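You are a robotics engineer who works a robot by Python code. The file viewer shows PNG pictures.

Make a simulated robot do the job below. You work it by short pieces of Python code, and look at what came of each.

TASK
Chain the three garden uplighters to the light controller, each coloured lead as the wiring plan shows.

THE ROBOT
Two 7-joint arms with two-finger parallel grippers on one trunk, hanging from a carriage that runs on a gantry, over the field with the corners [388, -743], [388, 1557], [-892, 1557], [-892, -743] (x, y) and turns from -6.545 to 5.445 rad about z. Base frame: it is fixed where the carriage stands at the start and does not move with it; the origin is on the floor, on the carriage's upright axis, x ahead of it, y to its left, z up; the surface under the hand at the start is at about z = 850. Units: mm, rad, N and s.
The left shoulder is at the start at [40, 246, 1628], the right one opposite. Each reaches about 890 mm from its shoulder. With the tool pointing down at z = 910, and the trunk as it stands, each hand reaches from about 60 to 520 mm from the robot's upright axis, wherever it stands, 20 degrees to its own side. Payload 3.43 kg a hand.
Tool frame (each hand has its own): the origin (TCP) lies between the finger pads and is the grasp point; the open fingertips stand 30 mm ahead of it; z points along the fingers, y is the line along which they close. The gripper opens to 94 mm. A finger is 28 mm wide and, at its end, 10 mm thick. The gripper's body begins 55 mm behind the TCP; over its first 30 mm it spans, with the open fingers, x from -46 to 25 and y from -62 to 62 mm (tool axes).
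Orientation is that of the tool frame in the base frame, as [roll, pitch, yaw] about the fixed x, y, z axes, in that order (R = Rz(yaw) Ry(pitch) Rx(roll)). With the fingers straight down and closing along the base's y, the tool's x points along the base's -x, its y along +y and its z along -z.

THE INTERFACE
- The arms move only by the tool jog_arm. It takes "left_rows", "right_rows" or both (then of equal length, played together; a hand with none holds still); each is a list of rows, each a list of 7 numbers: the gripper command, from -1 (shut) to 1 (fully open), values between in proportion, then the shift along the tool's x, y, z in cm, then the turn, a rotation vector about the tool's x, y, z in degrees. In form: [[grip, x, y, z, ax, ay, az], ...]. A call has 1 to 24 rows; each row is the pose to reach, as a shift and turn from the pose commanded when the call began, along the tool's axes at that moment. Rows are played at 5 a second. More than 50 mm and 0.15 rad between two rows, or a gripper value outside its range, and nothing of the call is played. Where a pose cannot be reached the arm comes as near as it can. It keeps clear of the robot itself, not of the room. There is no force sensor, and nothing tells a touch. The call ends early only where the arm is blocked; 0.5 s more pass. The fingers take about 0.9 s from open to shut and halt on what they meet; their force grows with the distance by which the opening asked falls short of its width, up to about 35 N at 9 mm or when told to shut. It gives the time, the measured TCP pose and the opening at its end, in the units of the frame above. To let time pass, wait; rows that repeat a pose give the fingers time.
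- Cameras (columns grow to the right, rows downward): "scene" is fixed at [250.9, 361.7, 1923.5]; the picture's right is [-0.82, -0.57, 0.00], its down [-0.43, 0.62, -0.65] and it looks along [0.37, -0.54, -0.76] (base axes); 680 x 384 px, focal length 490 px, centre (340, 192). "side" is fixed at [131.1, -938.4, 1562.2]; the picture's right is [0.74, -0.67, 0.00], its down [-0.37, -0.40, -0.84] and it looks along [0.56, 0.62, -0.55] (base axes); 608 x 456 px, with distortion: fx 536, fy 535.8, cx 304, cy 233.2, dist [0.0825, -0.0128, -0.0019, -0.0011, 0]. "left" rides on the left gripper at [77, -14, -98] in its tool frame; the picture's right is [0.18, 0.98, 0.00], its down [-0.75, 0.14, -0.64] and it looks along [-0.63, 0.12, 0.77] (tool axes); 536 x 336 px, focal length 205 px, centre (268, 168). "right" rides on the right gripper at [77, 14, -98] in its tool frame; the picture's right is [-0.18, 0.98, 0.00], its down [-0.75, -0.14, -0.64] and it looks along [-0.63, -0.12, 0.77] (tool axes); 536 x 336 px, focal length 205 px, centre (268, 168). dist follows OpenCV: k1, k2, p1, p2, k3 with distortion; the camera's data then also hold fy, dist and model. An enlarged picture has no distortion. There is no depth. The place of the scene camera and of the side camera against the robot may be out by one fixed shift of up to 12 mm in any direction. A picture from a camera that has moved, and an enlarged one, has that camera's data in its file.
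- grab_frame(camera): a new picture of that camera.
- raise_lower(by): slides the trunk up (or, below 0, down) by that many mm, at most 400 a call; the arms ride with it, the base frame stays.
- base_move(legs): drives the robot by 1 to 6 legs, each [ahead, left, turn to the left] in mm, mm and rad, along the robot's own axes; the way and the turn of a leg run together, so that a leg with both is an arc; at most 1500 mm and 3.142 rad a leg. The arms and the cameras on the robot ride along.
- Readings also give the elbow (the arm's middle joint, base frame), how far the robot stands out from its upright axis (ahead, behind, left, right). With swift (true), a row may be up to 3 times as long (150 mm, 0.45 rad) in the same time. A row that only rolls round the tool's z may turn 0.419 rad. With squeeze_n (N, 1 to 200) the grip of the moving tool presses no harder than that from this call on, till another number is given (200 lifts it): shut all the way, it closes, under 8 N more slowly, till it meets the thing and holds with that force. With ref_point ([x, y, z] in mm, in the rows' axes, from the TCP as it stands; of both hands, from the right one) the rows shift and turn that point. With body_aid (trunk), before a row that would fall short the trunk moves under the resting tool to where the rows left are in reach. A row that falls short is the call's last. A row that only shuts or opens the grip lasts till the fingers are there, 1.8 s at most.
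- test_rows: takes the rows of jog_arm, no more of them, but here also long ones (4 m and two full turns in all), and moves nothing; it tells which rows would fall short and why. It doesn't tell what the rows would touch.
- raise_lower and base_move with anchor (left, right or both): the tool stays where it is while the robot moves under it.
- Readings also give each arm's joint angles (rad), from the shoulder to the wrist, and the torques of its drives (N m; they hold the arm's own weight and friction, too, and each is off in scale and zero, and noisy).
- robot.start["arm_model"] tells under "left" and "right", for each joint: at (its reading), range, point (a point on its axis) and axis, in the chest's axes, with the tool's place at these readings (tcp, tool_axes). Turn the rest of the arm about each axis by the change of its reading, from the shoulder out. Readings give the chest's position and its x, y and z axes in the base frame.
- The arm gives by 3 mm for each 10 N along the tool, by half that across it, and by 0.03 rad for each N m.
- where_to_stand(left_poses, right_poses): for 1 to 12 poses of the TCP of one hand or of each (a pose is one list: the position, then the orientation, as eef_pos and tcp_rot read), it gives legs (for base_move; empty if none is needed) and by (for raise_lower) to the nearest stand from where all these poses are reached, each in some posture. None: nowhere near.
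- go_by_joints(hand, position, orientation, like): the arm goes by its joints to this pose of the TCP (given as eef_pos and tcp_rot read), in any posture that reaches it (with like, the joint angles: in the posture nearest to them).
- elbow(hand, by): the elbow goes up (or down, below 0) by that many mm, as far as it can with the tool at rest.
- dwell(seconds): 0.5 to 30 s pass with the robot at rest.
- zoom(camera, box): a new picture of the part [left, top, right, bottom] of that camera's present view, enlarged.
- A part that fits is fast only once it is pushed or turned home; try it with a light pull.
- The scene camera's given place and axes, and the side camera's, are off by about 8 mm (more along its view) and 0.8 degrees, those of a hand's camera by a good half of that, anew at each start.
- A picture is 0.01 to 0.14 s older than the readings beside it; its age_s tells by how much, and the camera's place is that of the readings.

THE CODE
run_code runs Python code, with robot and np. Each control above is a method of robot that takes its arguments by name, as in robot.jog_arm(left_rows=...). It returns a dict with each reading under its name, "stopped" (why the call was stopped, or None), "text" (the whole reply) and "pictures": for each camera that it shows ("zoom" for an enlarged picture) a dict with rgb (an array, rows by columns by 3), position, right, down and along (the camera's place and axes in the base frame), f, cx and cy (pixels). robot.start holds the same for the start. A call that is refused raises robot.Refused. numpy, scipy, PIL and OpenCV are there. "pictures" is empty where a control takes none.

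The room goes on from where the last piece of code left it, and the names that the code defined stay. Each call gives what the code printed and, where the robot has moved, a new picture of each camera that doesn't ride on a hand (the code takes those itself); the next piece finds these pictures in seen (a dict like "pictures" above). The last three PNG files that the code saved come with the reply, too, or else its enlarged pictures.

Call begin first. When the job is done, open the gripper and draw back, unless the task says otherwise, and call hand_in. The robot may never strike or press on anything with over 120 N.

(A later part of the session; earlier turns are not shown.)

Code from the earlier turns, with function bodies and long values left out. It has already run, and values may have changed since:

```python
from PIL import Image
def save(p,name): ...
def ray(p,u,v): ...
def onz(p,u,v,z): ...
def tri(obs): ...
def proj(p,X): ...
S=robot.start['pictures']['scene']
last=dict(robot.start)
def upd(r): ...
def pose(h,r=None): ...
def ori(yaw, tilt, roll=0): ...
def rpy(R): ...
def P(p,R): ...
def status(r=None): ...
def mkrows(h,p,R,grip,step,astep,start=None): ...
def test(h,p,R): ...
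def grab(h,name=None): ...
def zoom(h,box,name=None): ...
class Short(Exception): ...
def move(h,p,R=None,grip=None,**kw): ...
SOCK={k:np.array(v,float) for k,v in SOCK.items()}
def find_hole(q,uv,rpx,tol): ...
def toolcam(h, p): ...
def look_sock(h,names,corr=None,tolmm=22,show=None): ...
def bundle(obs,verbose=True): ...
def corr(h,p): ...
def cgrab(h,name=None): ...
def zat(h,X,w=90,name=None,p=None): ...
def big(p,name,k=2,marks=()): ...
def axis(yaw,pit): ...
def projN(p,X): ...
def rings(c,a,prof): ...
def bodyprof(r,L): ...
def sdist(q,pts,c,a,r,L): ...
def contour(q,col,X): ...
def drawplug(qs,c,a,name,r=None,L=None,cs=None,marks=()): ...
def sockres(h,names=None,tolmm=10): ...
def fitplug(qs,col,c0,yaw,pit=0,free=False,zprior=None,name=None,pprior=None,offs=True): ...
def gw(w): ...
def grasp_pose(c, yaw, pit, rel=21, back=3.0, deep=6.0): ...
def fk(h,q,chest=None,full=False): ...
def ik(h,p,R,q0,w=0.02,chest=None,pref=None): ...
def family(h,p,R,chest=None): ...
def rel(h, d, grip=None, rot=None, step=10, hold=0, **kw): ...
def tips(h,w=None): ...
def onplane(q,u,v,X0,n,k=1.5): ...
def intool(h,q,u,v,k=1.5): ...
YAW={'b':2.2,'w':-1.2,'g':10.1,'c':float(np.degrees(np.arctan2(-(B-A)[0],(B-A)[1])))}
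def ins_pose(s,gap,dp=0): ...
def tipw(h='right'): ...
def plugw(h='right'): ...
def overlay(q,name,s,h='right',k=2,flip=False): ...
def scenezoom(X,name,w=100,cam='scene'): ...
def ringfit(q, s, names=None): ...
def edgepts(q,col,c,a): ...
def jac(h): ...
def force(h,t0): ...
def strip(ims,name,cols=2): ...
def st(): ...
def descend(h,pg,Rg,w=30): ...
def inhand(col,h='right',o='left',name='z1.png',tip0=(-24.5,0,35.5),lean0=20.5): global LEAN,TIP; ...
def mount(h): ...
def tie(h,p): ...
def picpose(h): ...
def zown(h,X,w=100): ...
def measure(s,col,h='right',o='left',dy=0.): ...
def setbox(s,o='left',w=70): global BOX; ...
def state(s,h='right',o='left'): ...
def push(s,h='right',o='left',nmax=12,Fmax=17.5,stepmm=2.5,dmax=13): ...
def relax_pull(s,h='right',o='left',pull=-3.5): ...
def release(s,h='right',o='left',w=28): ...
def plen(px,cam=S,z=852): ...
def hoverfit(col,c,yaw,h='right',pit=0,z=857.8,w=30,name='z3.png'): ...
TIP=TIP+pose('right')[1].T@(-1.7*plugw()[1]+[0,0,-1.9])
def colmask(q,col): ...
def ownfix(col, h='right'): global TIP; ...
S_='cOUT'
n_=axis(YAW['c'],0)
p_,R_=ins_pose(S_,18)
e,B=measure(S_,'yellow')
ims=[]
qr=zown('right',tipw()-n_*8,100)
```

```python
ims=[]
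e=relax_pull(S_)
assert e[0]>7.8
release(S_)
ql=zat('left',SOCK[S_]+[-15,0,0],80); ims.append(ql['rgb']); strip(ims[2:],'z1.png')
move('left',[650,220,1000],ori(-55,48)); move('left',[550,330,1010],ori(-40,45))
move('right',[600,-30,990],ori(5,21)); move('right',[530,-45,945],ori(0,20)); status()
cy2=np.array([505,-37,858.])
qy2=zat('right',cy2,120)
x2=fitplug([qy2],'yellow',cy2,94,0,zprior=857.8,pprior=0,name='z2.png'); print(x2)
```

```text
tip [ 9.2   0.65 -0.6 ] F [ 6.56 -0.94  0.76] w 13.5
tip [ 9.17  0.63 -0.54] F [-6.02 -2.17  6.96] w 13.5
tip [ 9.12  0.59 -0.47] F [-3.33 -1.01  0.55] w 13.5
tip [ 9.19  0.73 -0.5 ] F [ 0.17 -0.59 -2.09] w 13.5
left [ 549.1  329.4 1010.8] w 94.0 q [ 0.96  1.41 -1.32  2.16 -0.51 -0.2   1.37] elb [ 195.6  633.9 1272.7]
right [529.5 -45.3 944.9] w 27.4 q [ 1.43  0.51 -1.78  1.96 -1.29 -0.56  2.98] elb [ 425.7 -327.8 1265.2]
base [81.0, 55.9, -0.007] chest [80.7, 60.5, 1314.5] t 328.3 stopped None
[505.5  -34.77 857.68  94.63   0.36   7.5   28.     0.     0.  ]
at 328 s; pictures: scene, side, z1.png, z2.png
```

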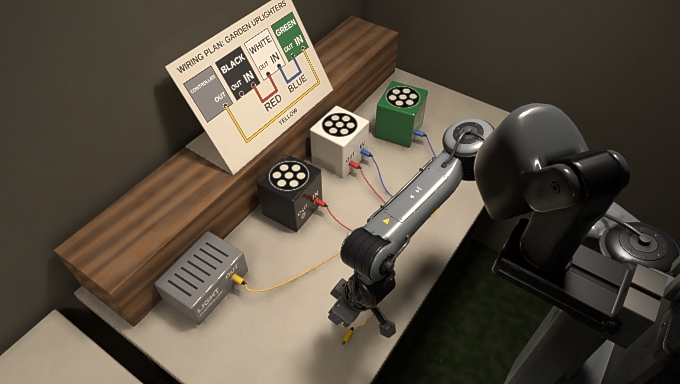

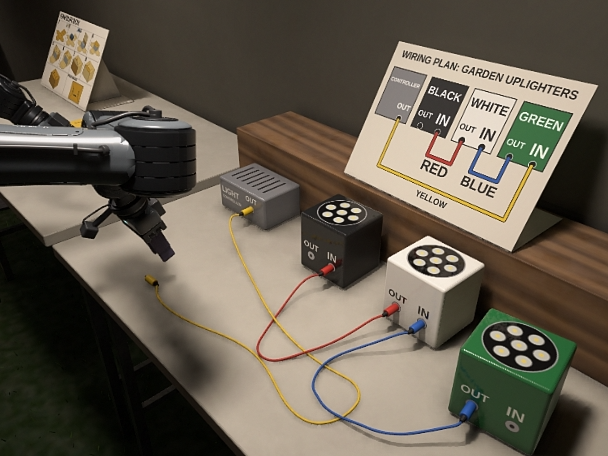

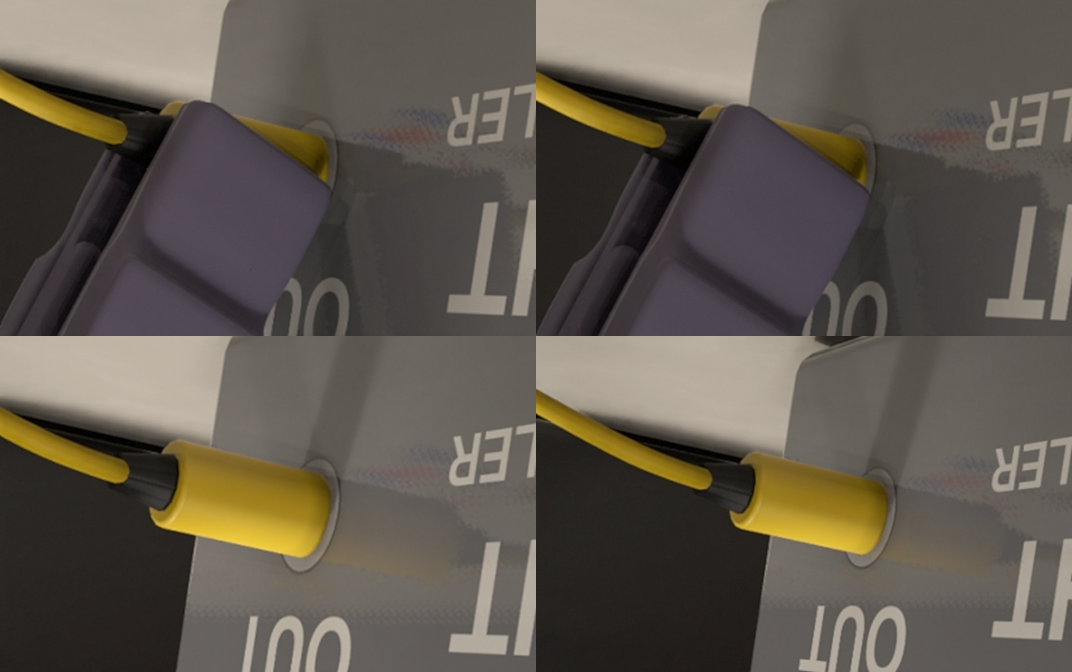

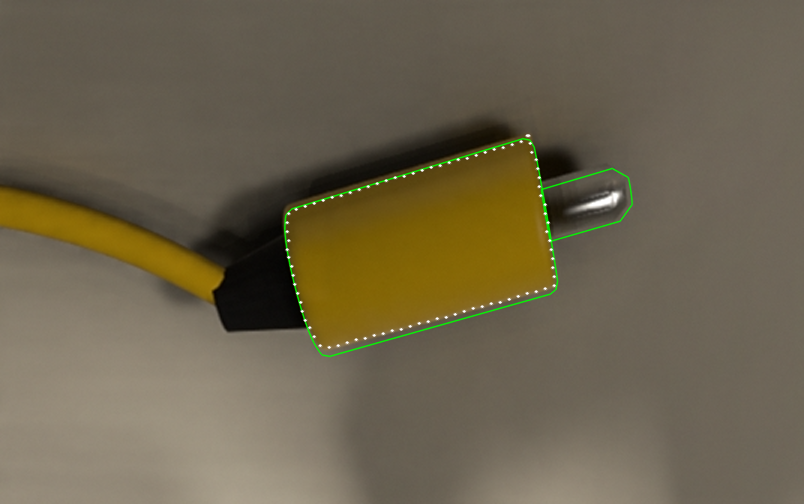

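```python
move('right',[540,20,980],ori(45,20))
r=upd(robot.base_move(legs=[[-3,-175,0]])); status()
x=hoverfit('yellow',[505.2,-35],94.6)
t=test('left',[470,90,955],ori(-55,45)); print(t)
if 'every row' in t: move('left',[470,90,955],ori(-55,45))
cb=[(505.2+x[0])/2,-35.3,858.3]
pg,Rg=grasp_pose(cb,94.6,0,rel=20.5,deep=6.0,back=3)
descend('right',pg,Rg)
qr=zown('right',cb,110); big(qr,'z1.png',1.5)
ql=zat('left',np.array(cb)+[0,0,6],90); big(ql,'z2.png',1.5,marks=tips('right'))
```

```text
move err right [-3.7 -0.3  0.3] 0.4144095624401657 
left [ 545.4  156.7 1010.1] w 94.0 q [ 0.95  1.4  -1.33  2.15 -0.5  -0.2   1.37] elb [ 191.9  463.9 1274.8]
right [ 539.4 -154.4  979. ] w 27.4 q [ 1.49  0.49 -1.76  1.89 -1.08 -0.32  2.11] elb [ 427.9 -494.6 1288.6]
base [74.7, -118.7, -0.004] chest [75.8, -114.9, 1319.0] t 332.0 stopped None
fit [505.3  -36.21 857.74  94.72  -0.04]
every row is in reach
move err left [1.7 2.  0. ] 0.38218564987032777 
err [0.04 0.58 0.4 ] F [-0.28 -0.37 -1.15] lowest 852.6461063686628
at 339 s; pictures: scene, side, z3.png, z1.png, z2.png
```

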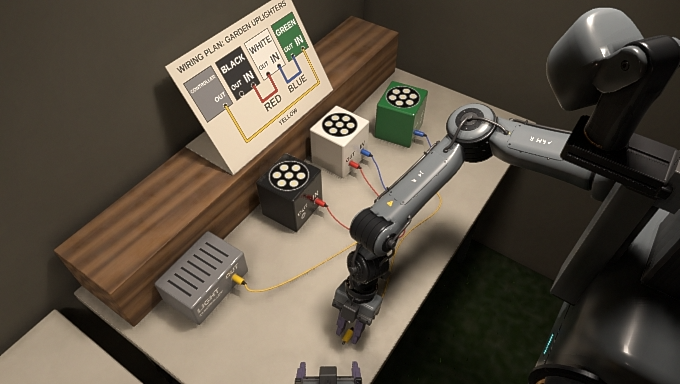

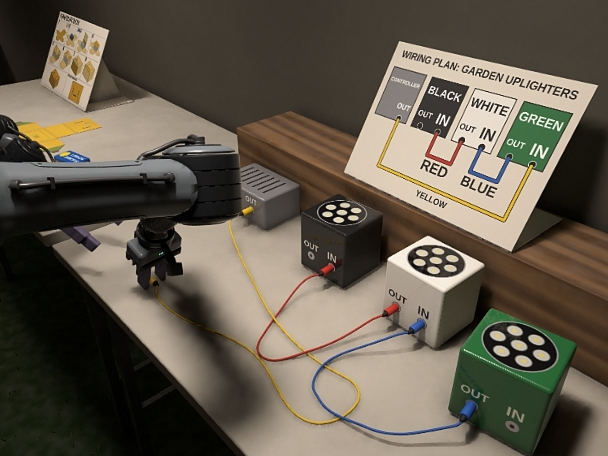

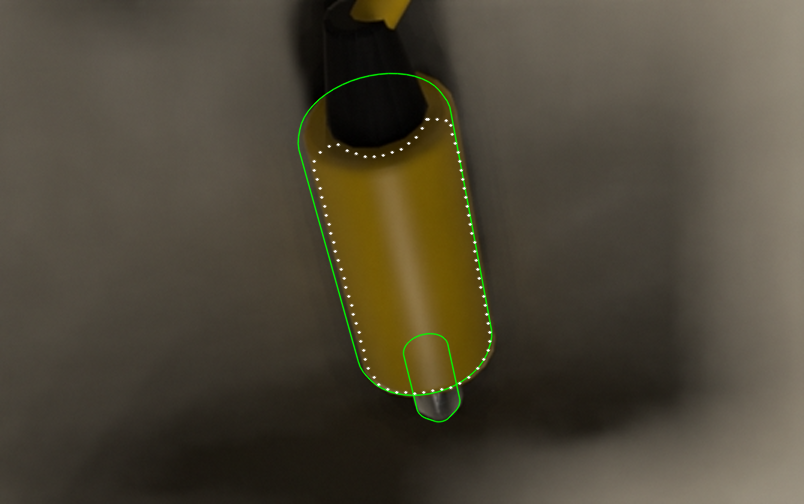

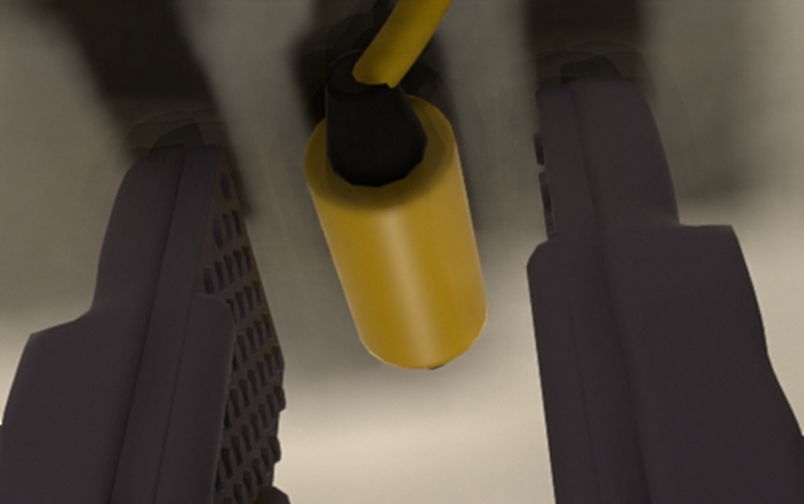

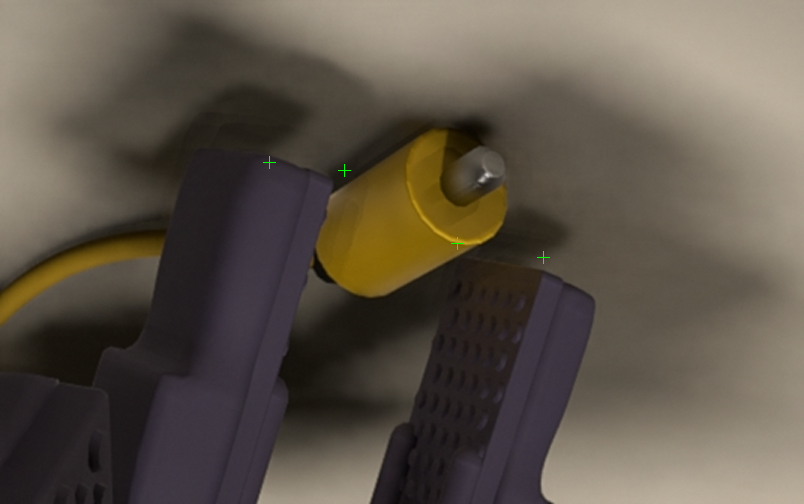

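```python
t0=np.array(last['right_joint torques'])
rel('right',-axis(94.6,0)*1.2+[0,0,-1.9]); print(force('right',t0))
qr=zown('right',cb,110); big(qr,'z3.png',1.5)
rel('right',[0,0,0],grip=-1,hold=2); print(last['right_grip_width'])
rel('right',[0,0,35],step=8); print(last['right_grip_width'])
move('right',[555,-50,932],ori(38,20.5),step=10)
ql=inhand('yellow'); ownfix('yellow'); print(TIP)
```

```text
[ 0.71  1.69 -1.09]
13.0
13.0
move err right [-1.4 -1.3 -2.3] 0.11024611732823107 
TIP [-24.11   0.    35.54] LEAN 7.764865012823145
own shift -1.3656454152035804 [-0.49 -0.38 -0.78]
[-25.28   0.    34.84]
at 345 s; pictures: scene, side, z3.png, z1.png, z2.png
```

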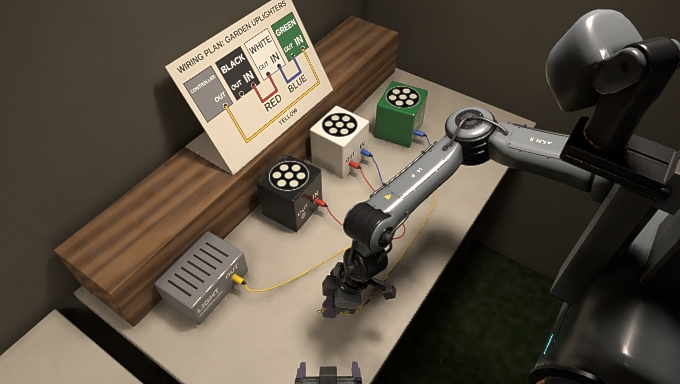

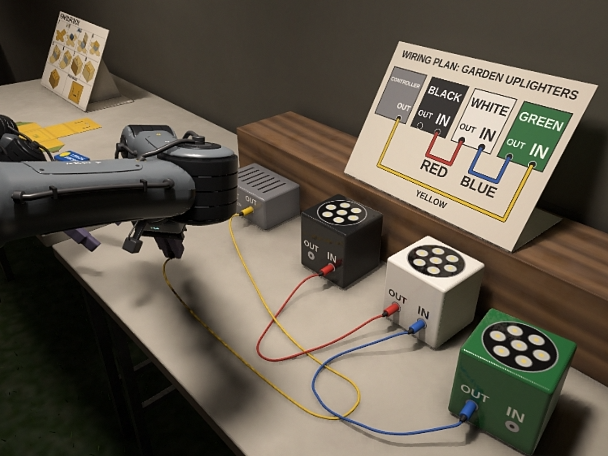

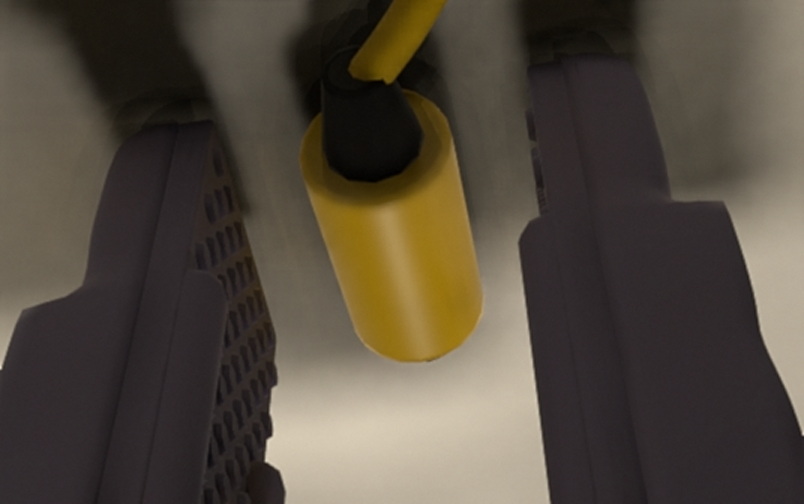

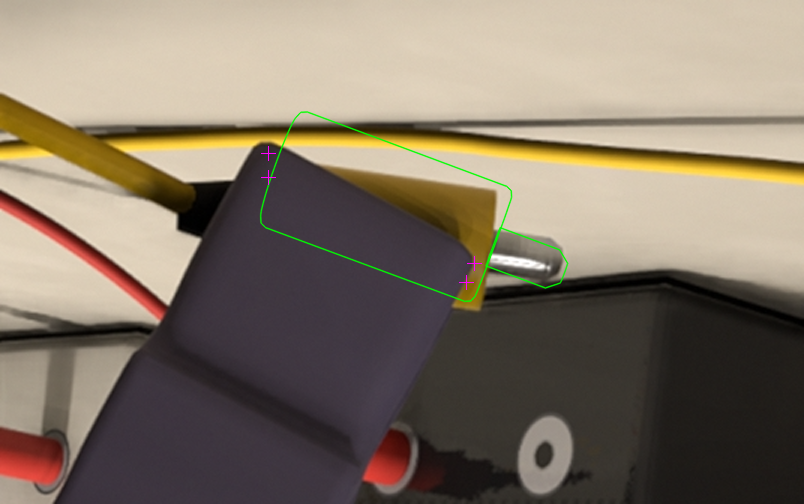

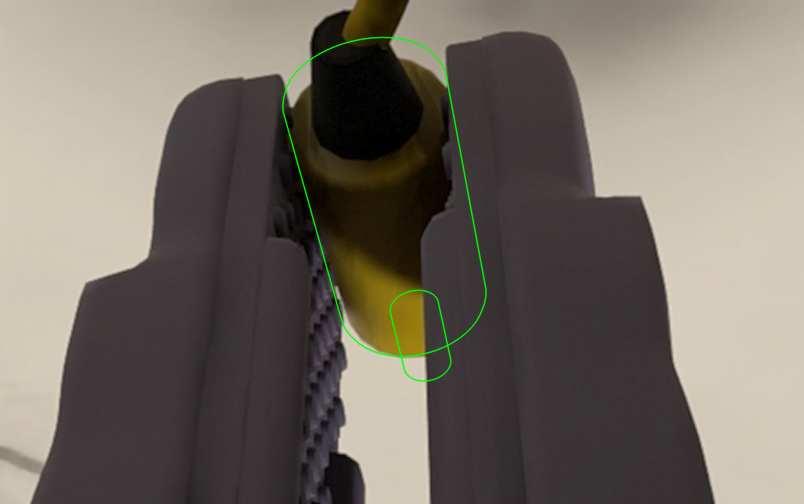

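```python
e=intool('right',ql,496,191)-intool('right',ql,330,167); LEAN=float(np.degrees(np.arctan2(e[2],-e[0])))
TIP=intool('right',ql,563,262); print(TIP,LEAN,intool('right',ql,489,251))
drawplug([ql],*plugw(),'z1.png',marks=tips('right'))
ownfix('yellow'); print(TIP)
```

```text
[-23.46  -0.    36.72] 20.21941715631326 [-14.77  -0.    33.57]
own shift -0.015143005184261675 [-0.48 -0.38 -0.79]
[-23.48  -0.    36.71]
at 345 s; pictures: z1.png, z2.png
```

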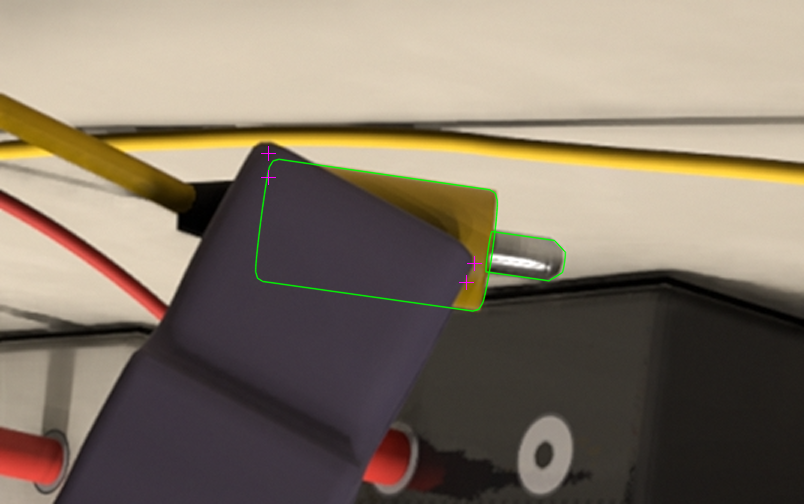

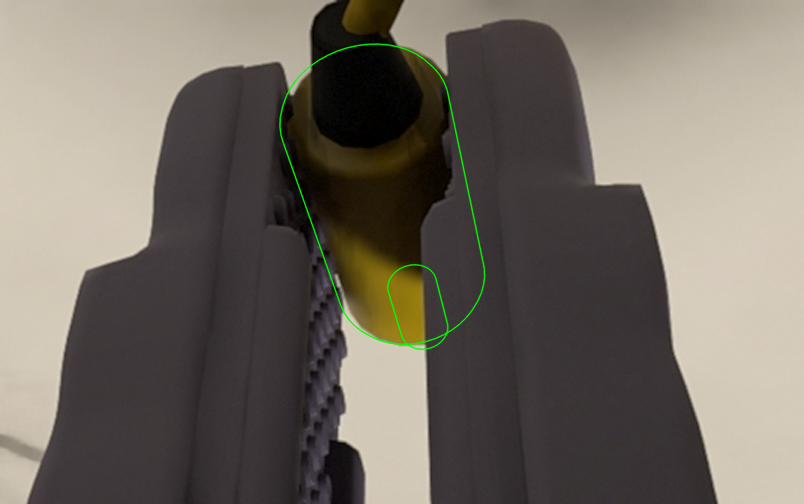

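```python
move('left',[540,140,1010],ori(-40,45))
move('right',[575,-150,1050],ori(30,22),step=20)
move('right',[600,-270,1150],ori(20,26),step=20)
r=upd(robot.base_move(legs=[[0,-260,0]])); status()
move('right',[610,-740,1130],ori(12,26),step=15); status()
z=scenezoom([600,-520,930],'z1.png',260)
```

```text
move err right [0.3 1.3 2.7] 0.23977135318184897 
move err right [ 0.9  1.8 -0.2] 0.4528910852347912 
left [ 538.7 -118.1 1009.4] w 94.0 q [ 0.95  1.37 -1.33  2.17 -0.51 -0.24  1.39] elb [ 198.6  203.6 1271.1]
right [ 600.6 -527.6 1149.4] w 13.0 q [ 1.86  0.74 -1.71  1.99 -1.26 -0.13  2.47] elb [ 375.5 -828.  1394.2]
base [75.8, -374.0, 0.001] chest [75.5, -372.9, 1320.0] t 352.4 stopped None
left [ 538.6 -118.2 1009.4] w 94.0 q [ 0.95  1.37 -1.34  2.17 -0.51 -0.24  1.39] elb [ 198.8  197.5 1272.5]
right [ 609.6 -740.  1128.9] w 13.0 q [ 1.81  1.21 -1.71  1.9  -1.22 -0.1   2.04] elb [ 260.8 -927.7 1353.4]
base [75.8, -374.5, 0.001] chest [74.6, -374.5, 1322.8] t 355.8 stopped None
at 356 s; pictures: scene, side, z1.png
```

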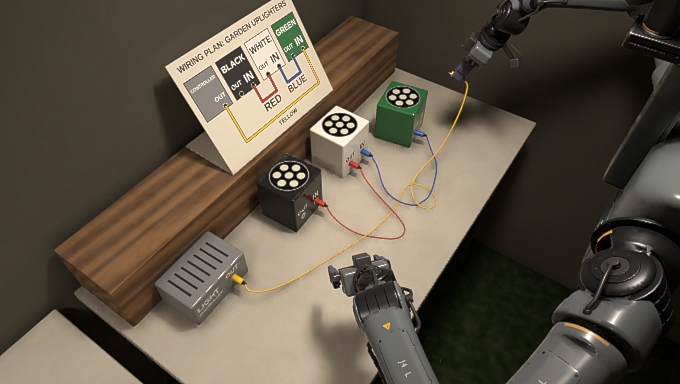

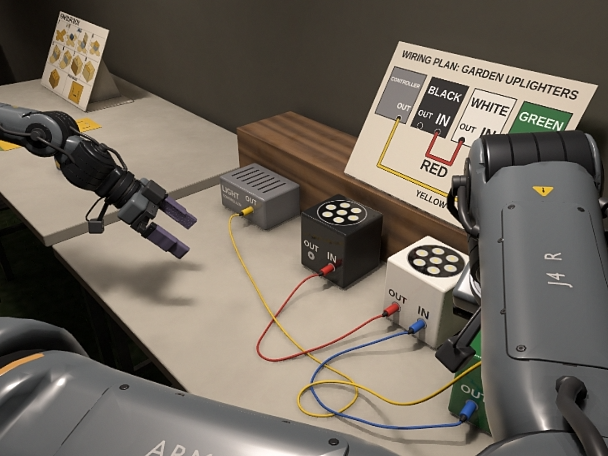

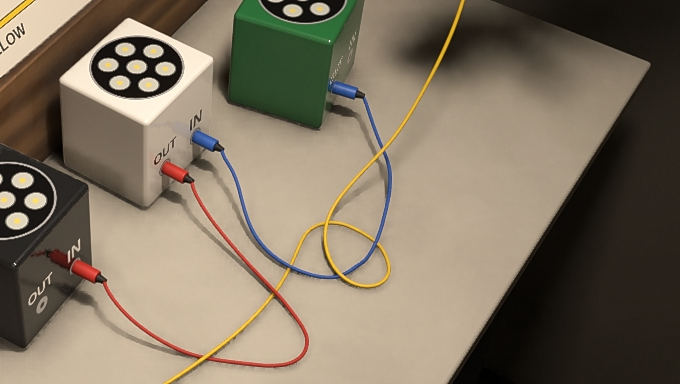

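```python
S_='gIN'; n_=axis(YAW['g'],0)
p_,R_=ins_pose(S_,18);print(p_)
move('right',p_+[-45,-12,70],R_,step=15); move('right',p_+[-15,-2,0],R_,step=12); move('right',p_,R_,step=10)
move('left',[570,-400,1030],ori(-50,45)); move('left',[612,-618,965],ori(-58,45)); status()
print(sockres('left',['gIN']))
e,B=measure(S_,'yellow')
```

```text
[ 652.8  -752.56  921.74]
move err right [1.6  0.24 1.74] 0.2532909652751643 
move err right [-0.9   0.24 -2.96] 0.584829324925849 
move err left [-3.8 -2.   2. ] 0.4255634609617559 
left [ 615.8 -616.   963. ] w 94.0 q [ 1.13 -0.07 -1.49  1.15 -0.61 -0.44  1.35] elb [ 418.9 -183.6 1178.8]
right [ 653.7 -752.5  924.6] w 13.0 q [ 1.49  0.97 -1.91  1.49 -0.83 -0.12  1.89] elb [ 328.1 -884.  1289.3]
base [75.8, -374.5, 0.001] chest [76.1, -373.9, 1318.8] t 365.4 stopped None
{'gIN': array([ 0.66,  0.77, -0.76])}
reading [-17.2    0.19   2.73] pic y -0.07092322837919389 vision (in,left,up) [-16.35   0.19   2.56] own px/mm 10.2
at 365 s; pictures: scene, side, z1.png
```

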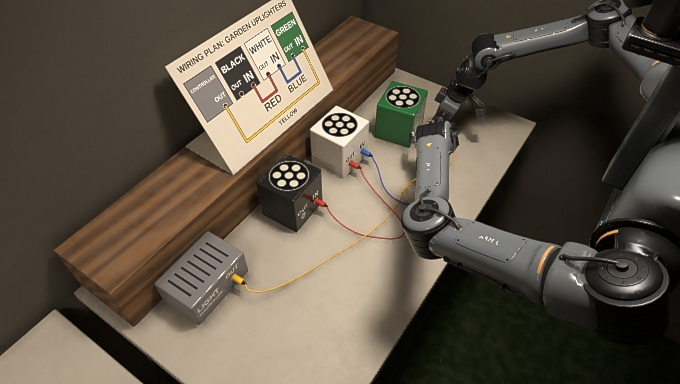

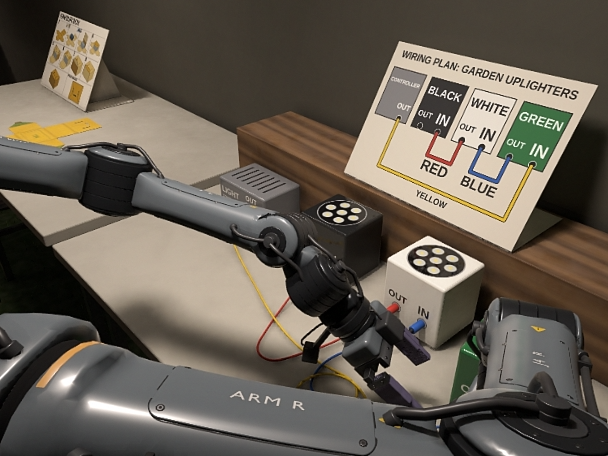

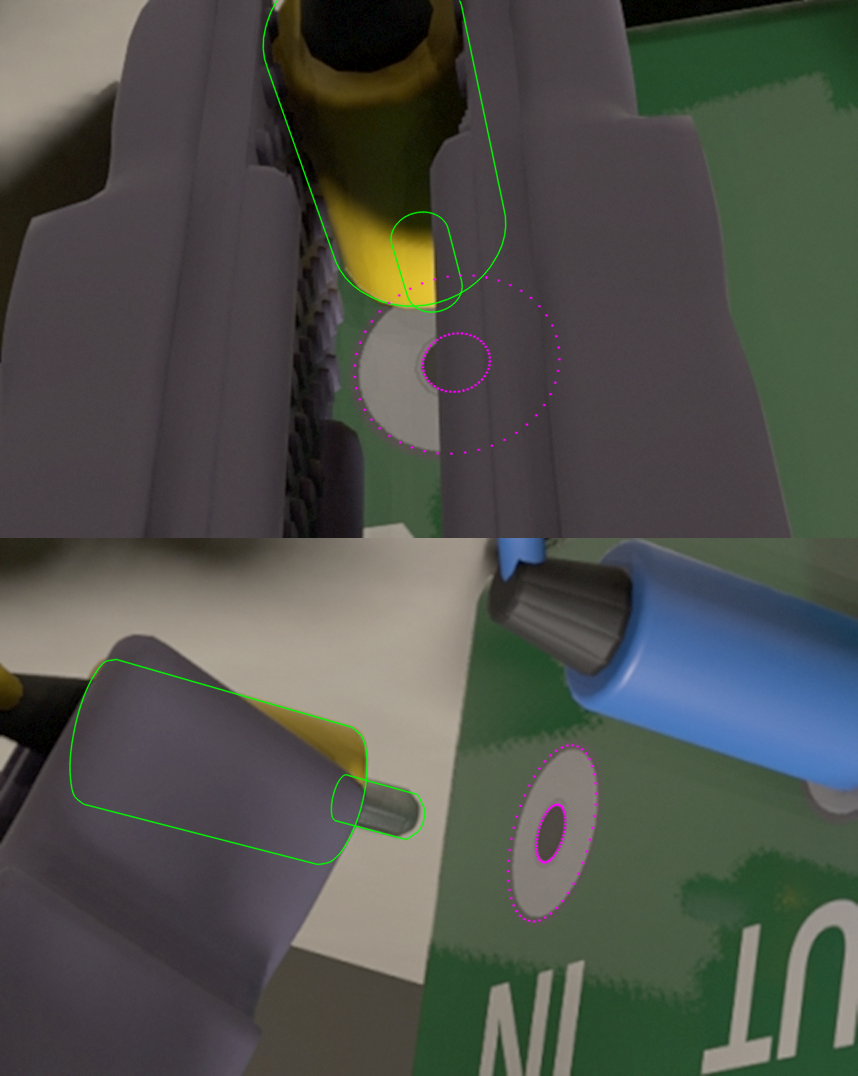

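```python
rel('right',B.T@np.array([11.5,-0.3,-2.3]),step=4)
e,B=measure(S_,'yellow')
```

```text
reading [-6.15 -1.07  0.43] pic y -0.5592833613465863 vision (in,left,up) [-4.31 -1.07 -0.52] own px/mm 10.8
at 366 s; pictures: scene, side, z1.png
```

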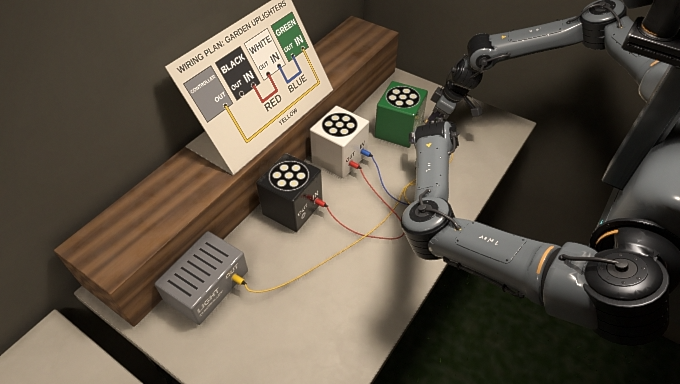

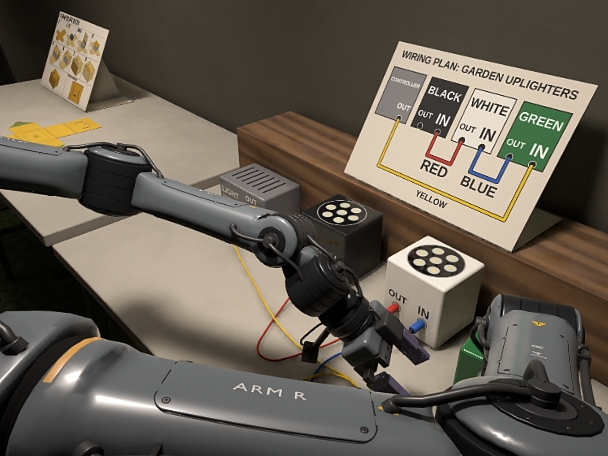

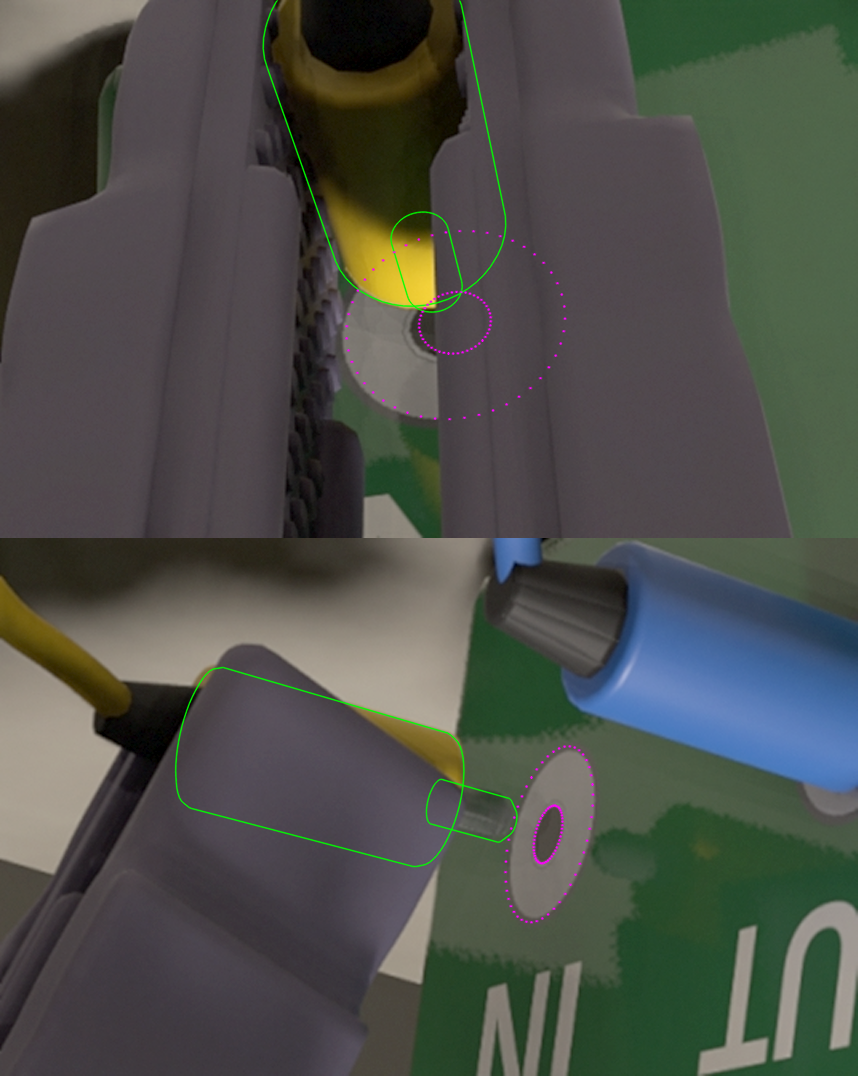

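```python
setbox(S_); ims=[]
rel('right',B.T@np.array([2,0.1,0.6])); tq0=np.array(last['right_joint torques']); state(S_)
e,F=push(S_,Fmax=16.5)
strip(ims[:1]+ims[2:3]+ims[-4:],'z1.png')
qr=zown('right',tipw()-n_*8,100); overlay(qr,'z2.png',S_,k=1.5)
```

```text
tip [-3.6   0.42 -0.7 ] F [0. 0. 0.] w 13.0
tip [-0.49  0.78  1.1 ] F [ 0.07  0.   -0.8 ] w 13.0
tip [ 0.51 -1.19  1.35] F [1.92 1.34 1.73] w 13.0
tip [ 2.61 -0.73 -0.18] F [4.2  1.85 1.16] w 13.0
tip [ 3.72 -1.    0.55] F [6.29 1.23 0.22] w 13.0
tip [ 4.76 -1.62 -0.55] F [10.3   1.58 -3.17] w 13.0
tip [ 8.13 -1.    0.35] F [ 9.42  0.87 -3.23] w 13.0
tip [10.02 -1.67 -0.75] F [ 9.77  0.74 -2.39] w 13.0
tip [10.09 -1.52 -0.82] F [13.75  1.11 -3.31] w 13.0
tip [10.07 -1.59 -0.99] F [17.89  0.15 -3.53] w 13.0
at 374 s; pictures: scene, side, z1.png, z2.png
```

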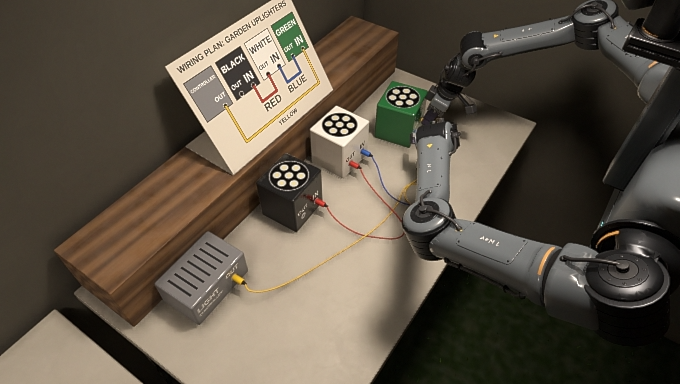

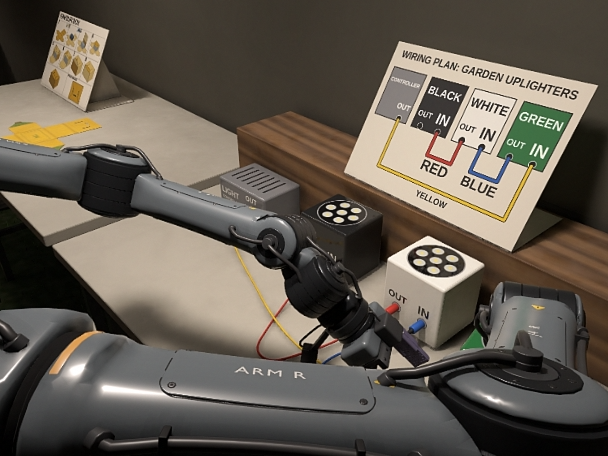

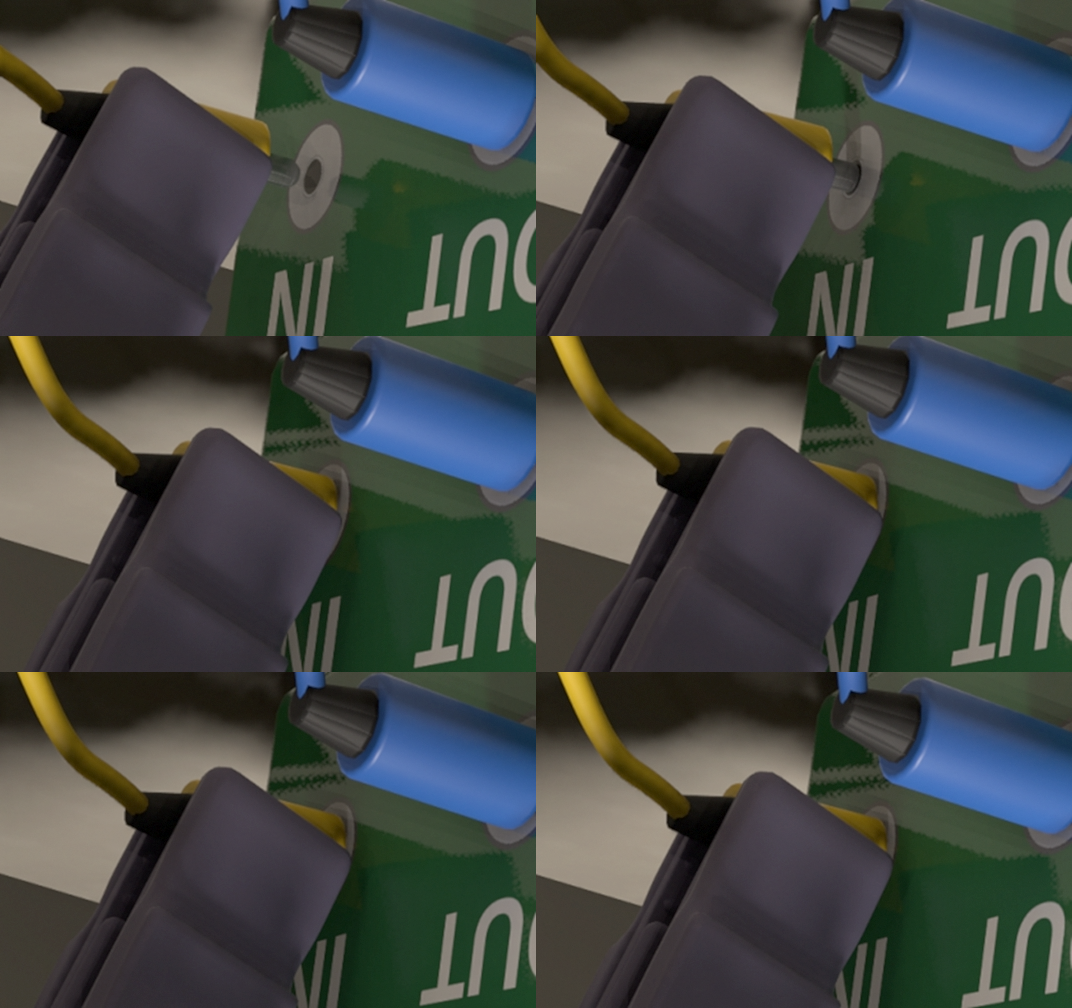

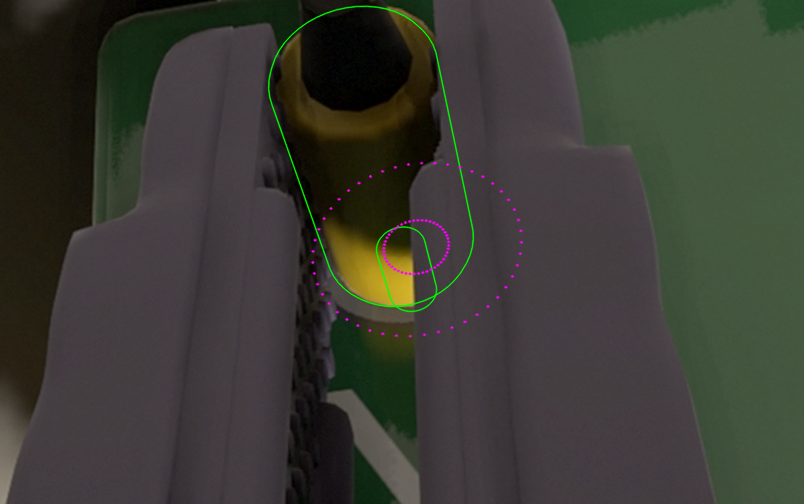

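```python
ims=[]
e=relax_pull(S_)
assert e[0]>8
release(S_)
ql=zat('left',SOCK[S_]+[-18,22,0],110); big(ql,'z1.png',1.5)
move('left',[580,-420,1040],ori(-50,45)); move('left',[570,-130,1040],ori(-25,42))
move('right',[600,-690,1060],ori(12,24),grip=1.0); status()
z=scenezoom([620,-500,880],'z2.png',280)
```

```text
tip [10.2  -1.51 -1.02] F [ 8.18  2.19 -0.44] w 13.0
tip [10.16 -1.48 -0.88] F [-1.6   2.69  4.11] w 13.0
tip [ 9.71 -0.77 -1.8 ] F [-3.62  1.66  2.74] w 13.0
tip [ 9.8  -0.79 -1.73] F [-1.63 -1.1  -3.56] w 13.0
move err left [ 1.4  0.3 -2.8] 0.43566255832453576 
move err left [ 0.8 -0.7 -2.2] 0.26538249165345135 
move err right [-1.1 -1.1 -2.5] 0.4194060462898036 
left [ 569.1 -129.3 1042.1] w 94.0 q [ 1.02  1.23 -1.24  2.18 -0.77 -0.51  1.76] elb [ 242.6  181.7 1263.9]
right [ 601.1 -688.9 1062.5] w 94.1 q [ 1.68  1.11 -1.78  1.95 -1.1  -0.24  2.15] elb [ 293.2 -910.9 1341.4]
base [75.9, -374.5, 0.001] chest [74.7, -373.3, 1327.4] t 387.1 stopped None
at 387 s; pictures: scene, side, z1.png, z2.png
```

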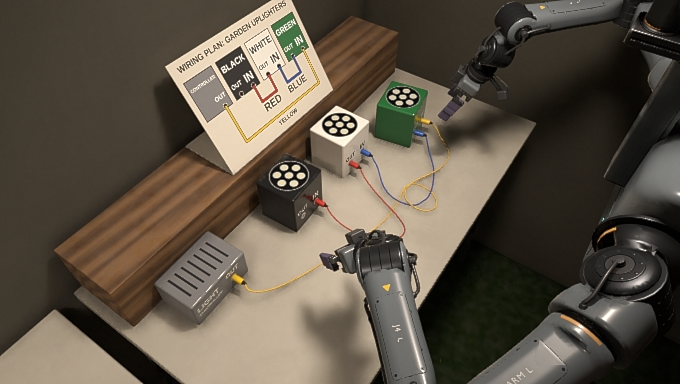

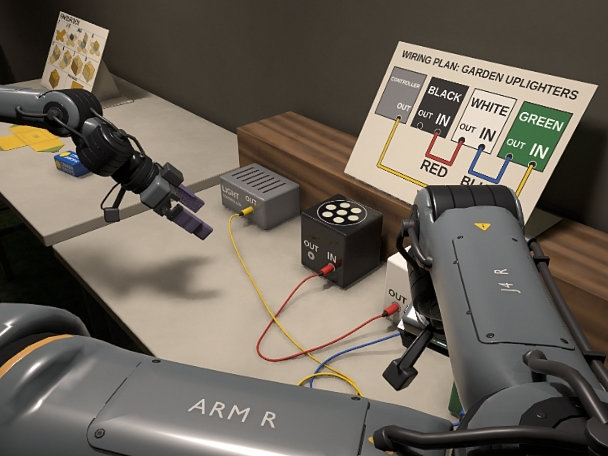

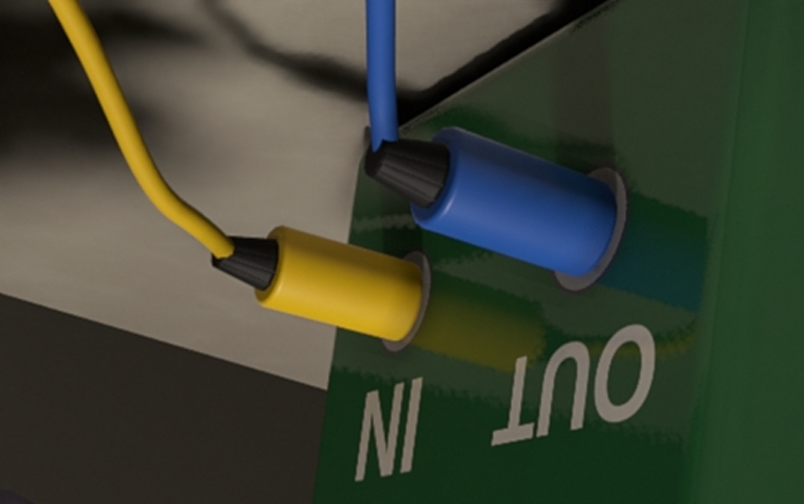

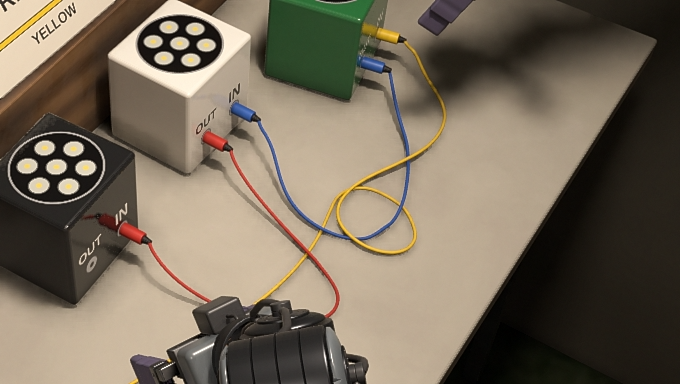

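```python
upd(robot.dwell(seconds=5))
ims=[]
move('right',[640,-640,1040],ori(0,15)); pr=cgrab('right')
for s in ['gIN','gOUT','wIN','wOUT']:
    ims.append(zat('right',SOCK[s]-axis(YAW[s[0]],0)*14,70)['rgb'])
move('left',[690,-130,1020],ori(0,20))
for s in ['bIN','cOUT']:
    ims.append(zat('left',SOCK[s]-axis(YAW[s[0]],0)*14,70)['rgb'])
strip(ims,'z1.png')
move('left',[570,-100,1040],ori(-20,40))
r=upd(robot.raise_lower(by=280)); r=upd(robot.base_move(legs=[[-150,280,0]])); status()
upd(robot.dwell(seconds=3))
a=robot.grab_frame(camera='scene')['pictures']['scene']['rgb']
Image.fromarray(((a.astype(float)+S['rgb'].astype(float))/2).astype(np.uint8)).resize((1360,768),Image.BICUBIC).save('z2.png')
z=robot.zoom(camera='side',box=[200,160,608,456]); save(z['pictures']['zoom'],'z3.png')
```

```text
move err right [2.  2.2 2. ] 0.3549089207261814 
left [ 424.2  182.4 1317.9] w 94.0 q [ 1.13  1.28 -1.36  2.17 -0.78 -0.51  1.83] elb [  87.  471. 1560.]
right [ 489.1 -360.  1319.7] w 94.1 q [ 1.65  0.8  -1.78  1.67 -1.24 -0.15  2.42] elb [ 224.4 -558.4 1622.7]
base [-71.4, -90.7, -0.0] chest [-70.9, -90.0, 1607.6] t 403.1 stopped None
at 406 s; pictures: scene, side, z1.png, z2.png, z3.png
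```

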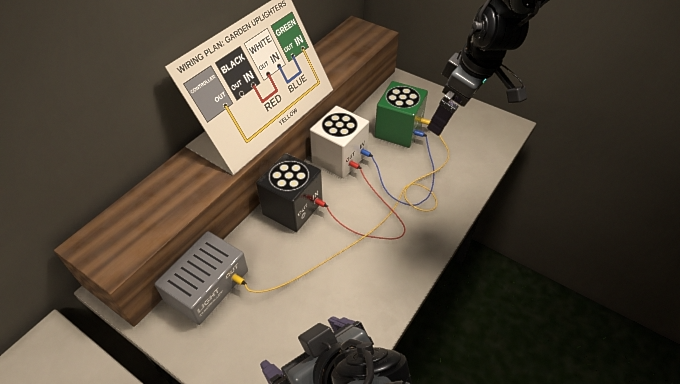

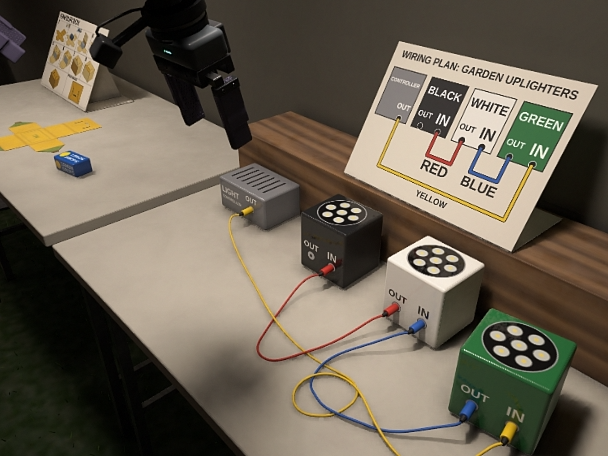

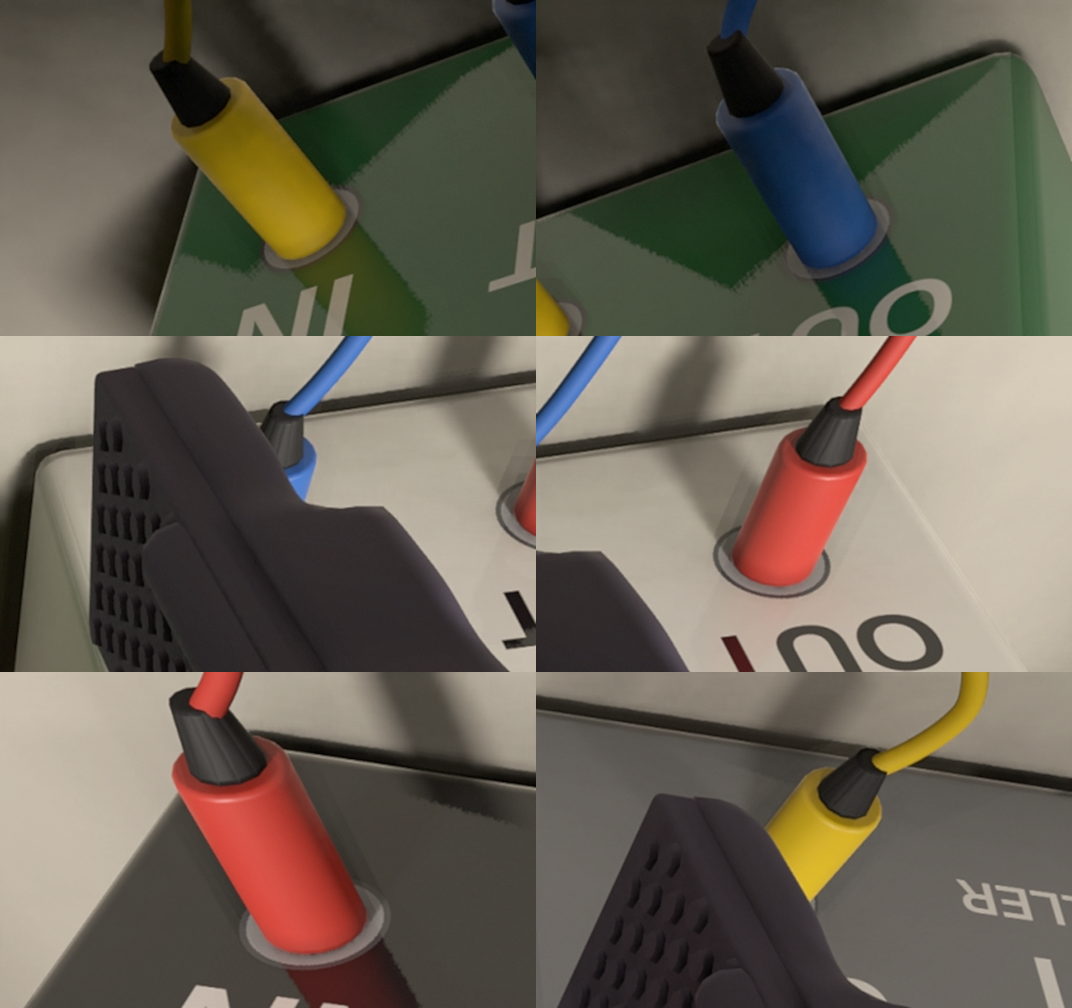

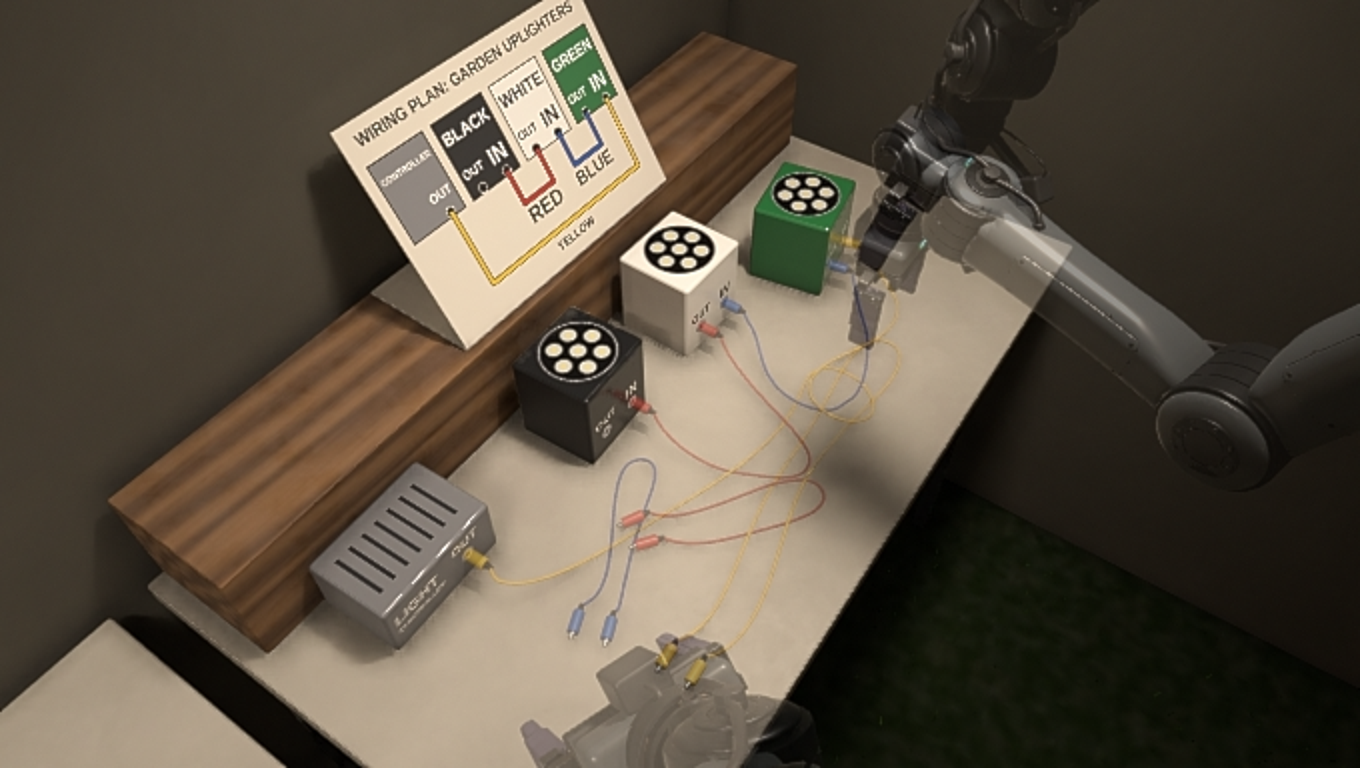

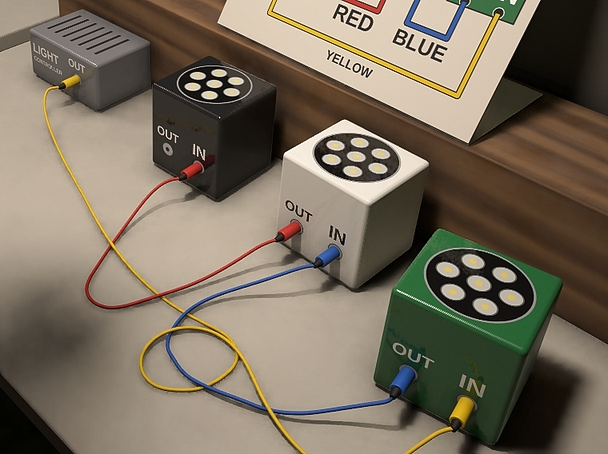

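Request:
hand_in()

```text
Handed in.
```

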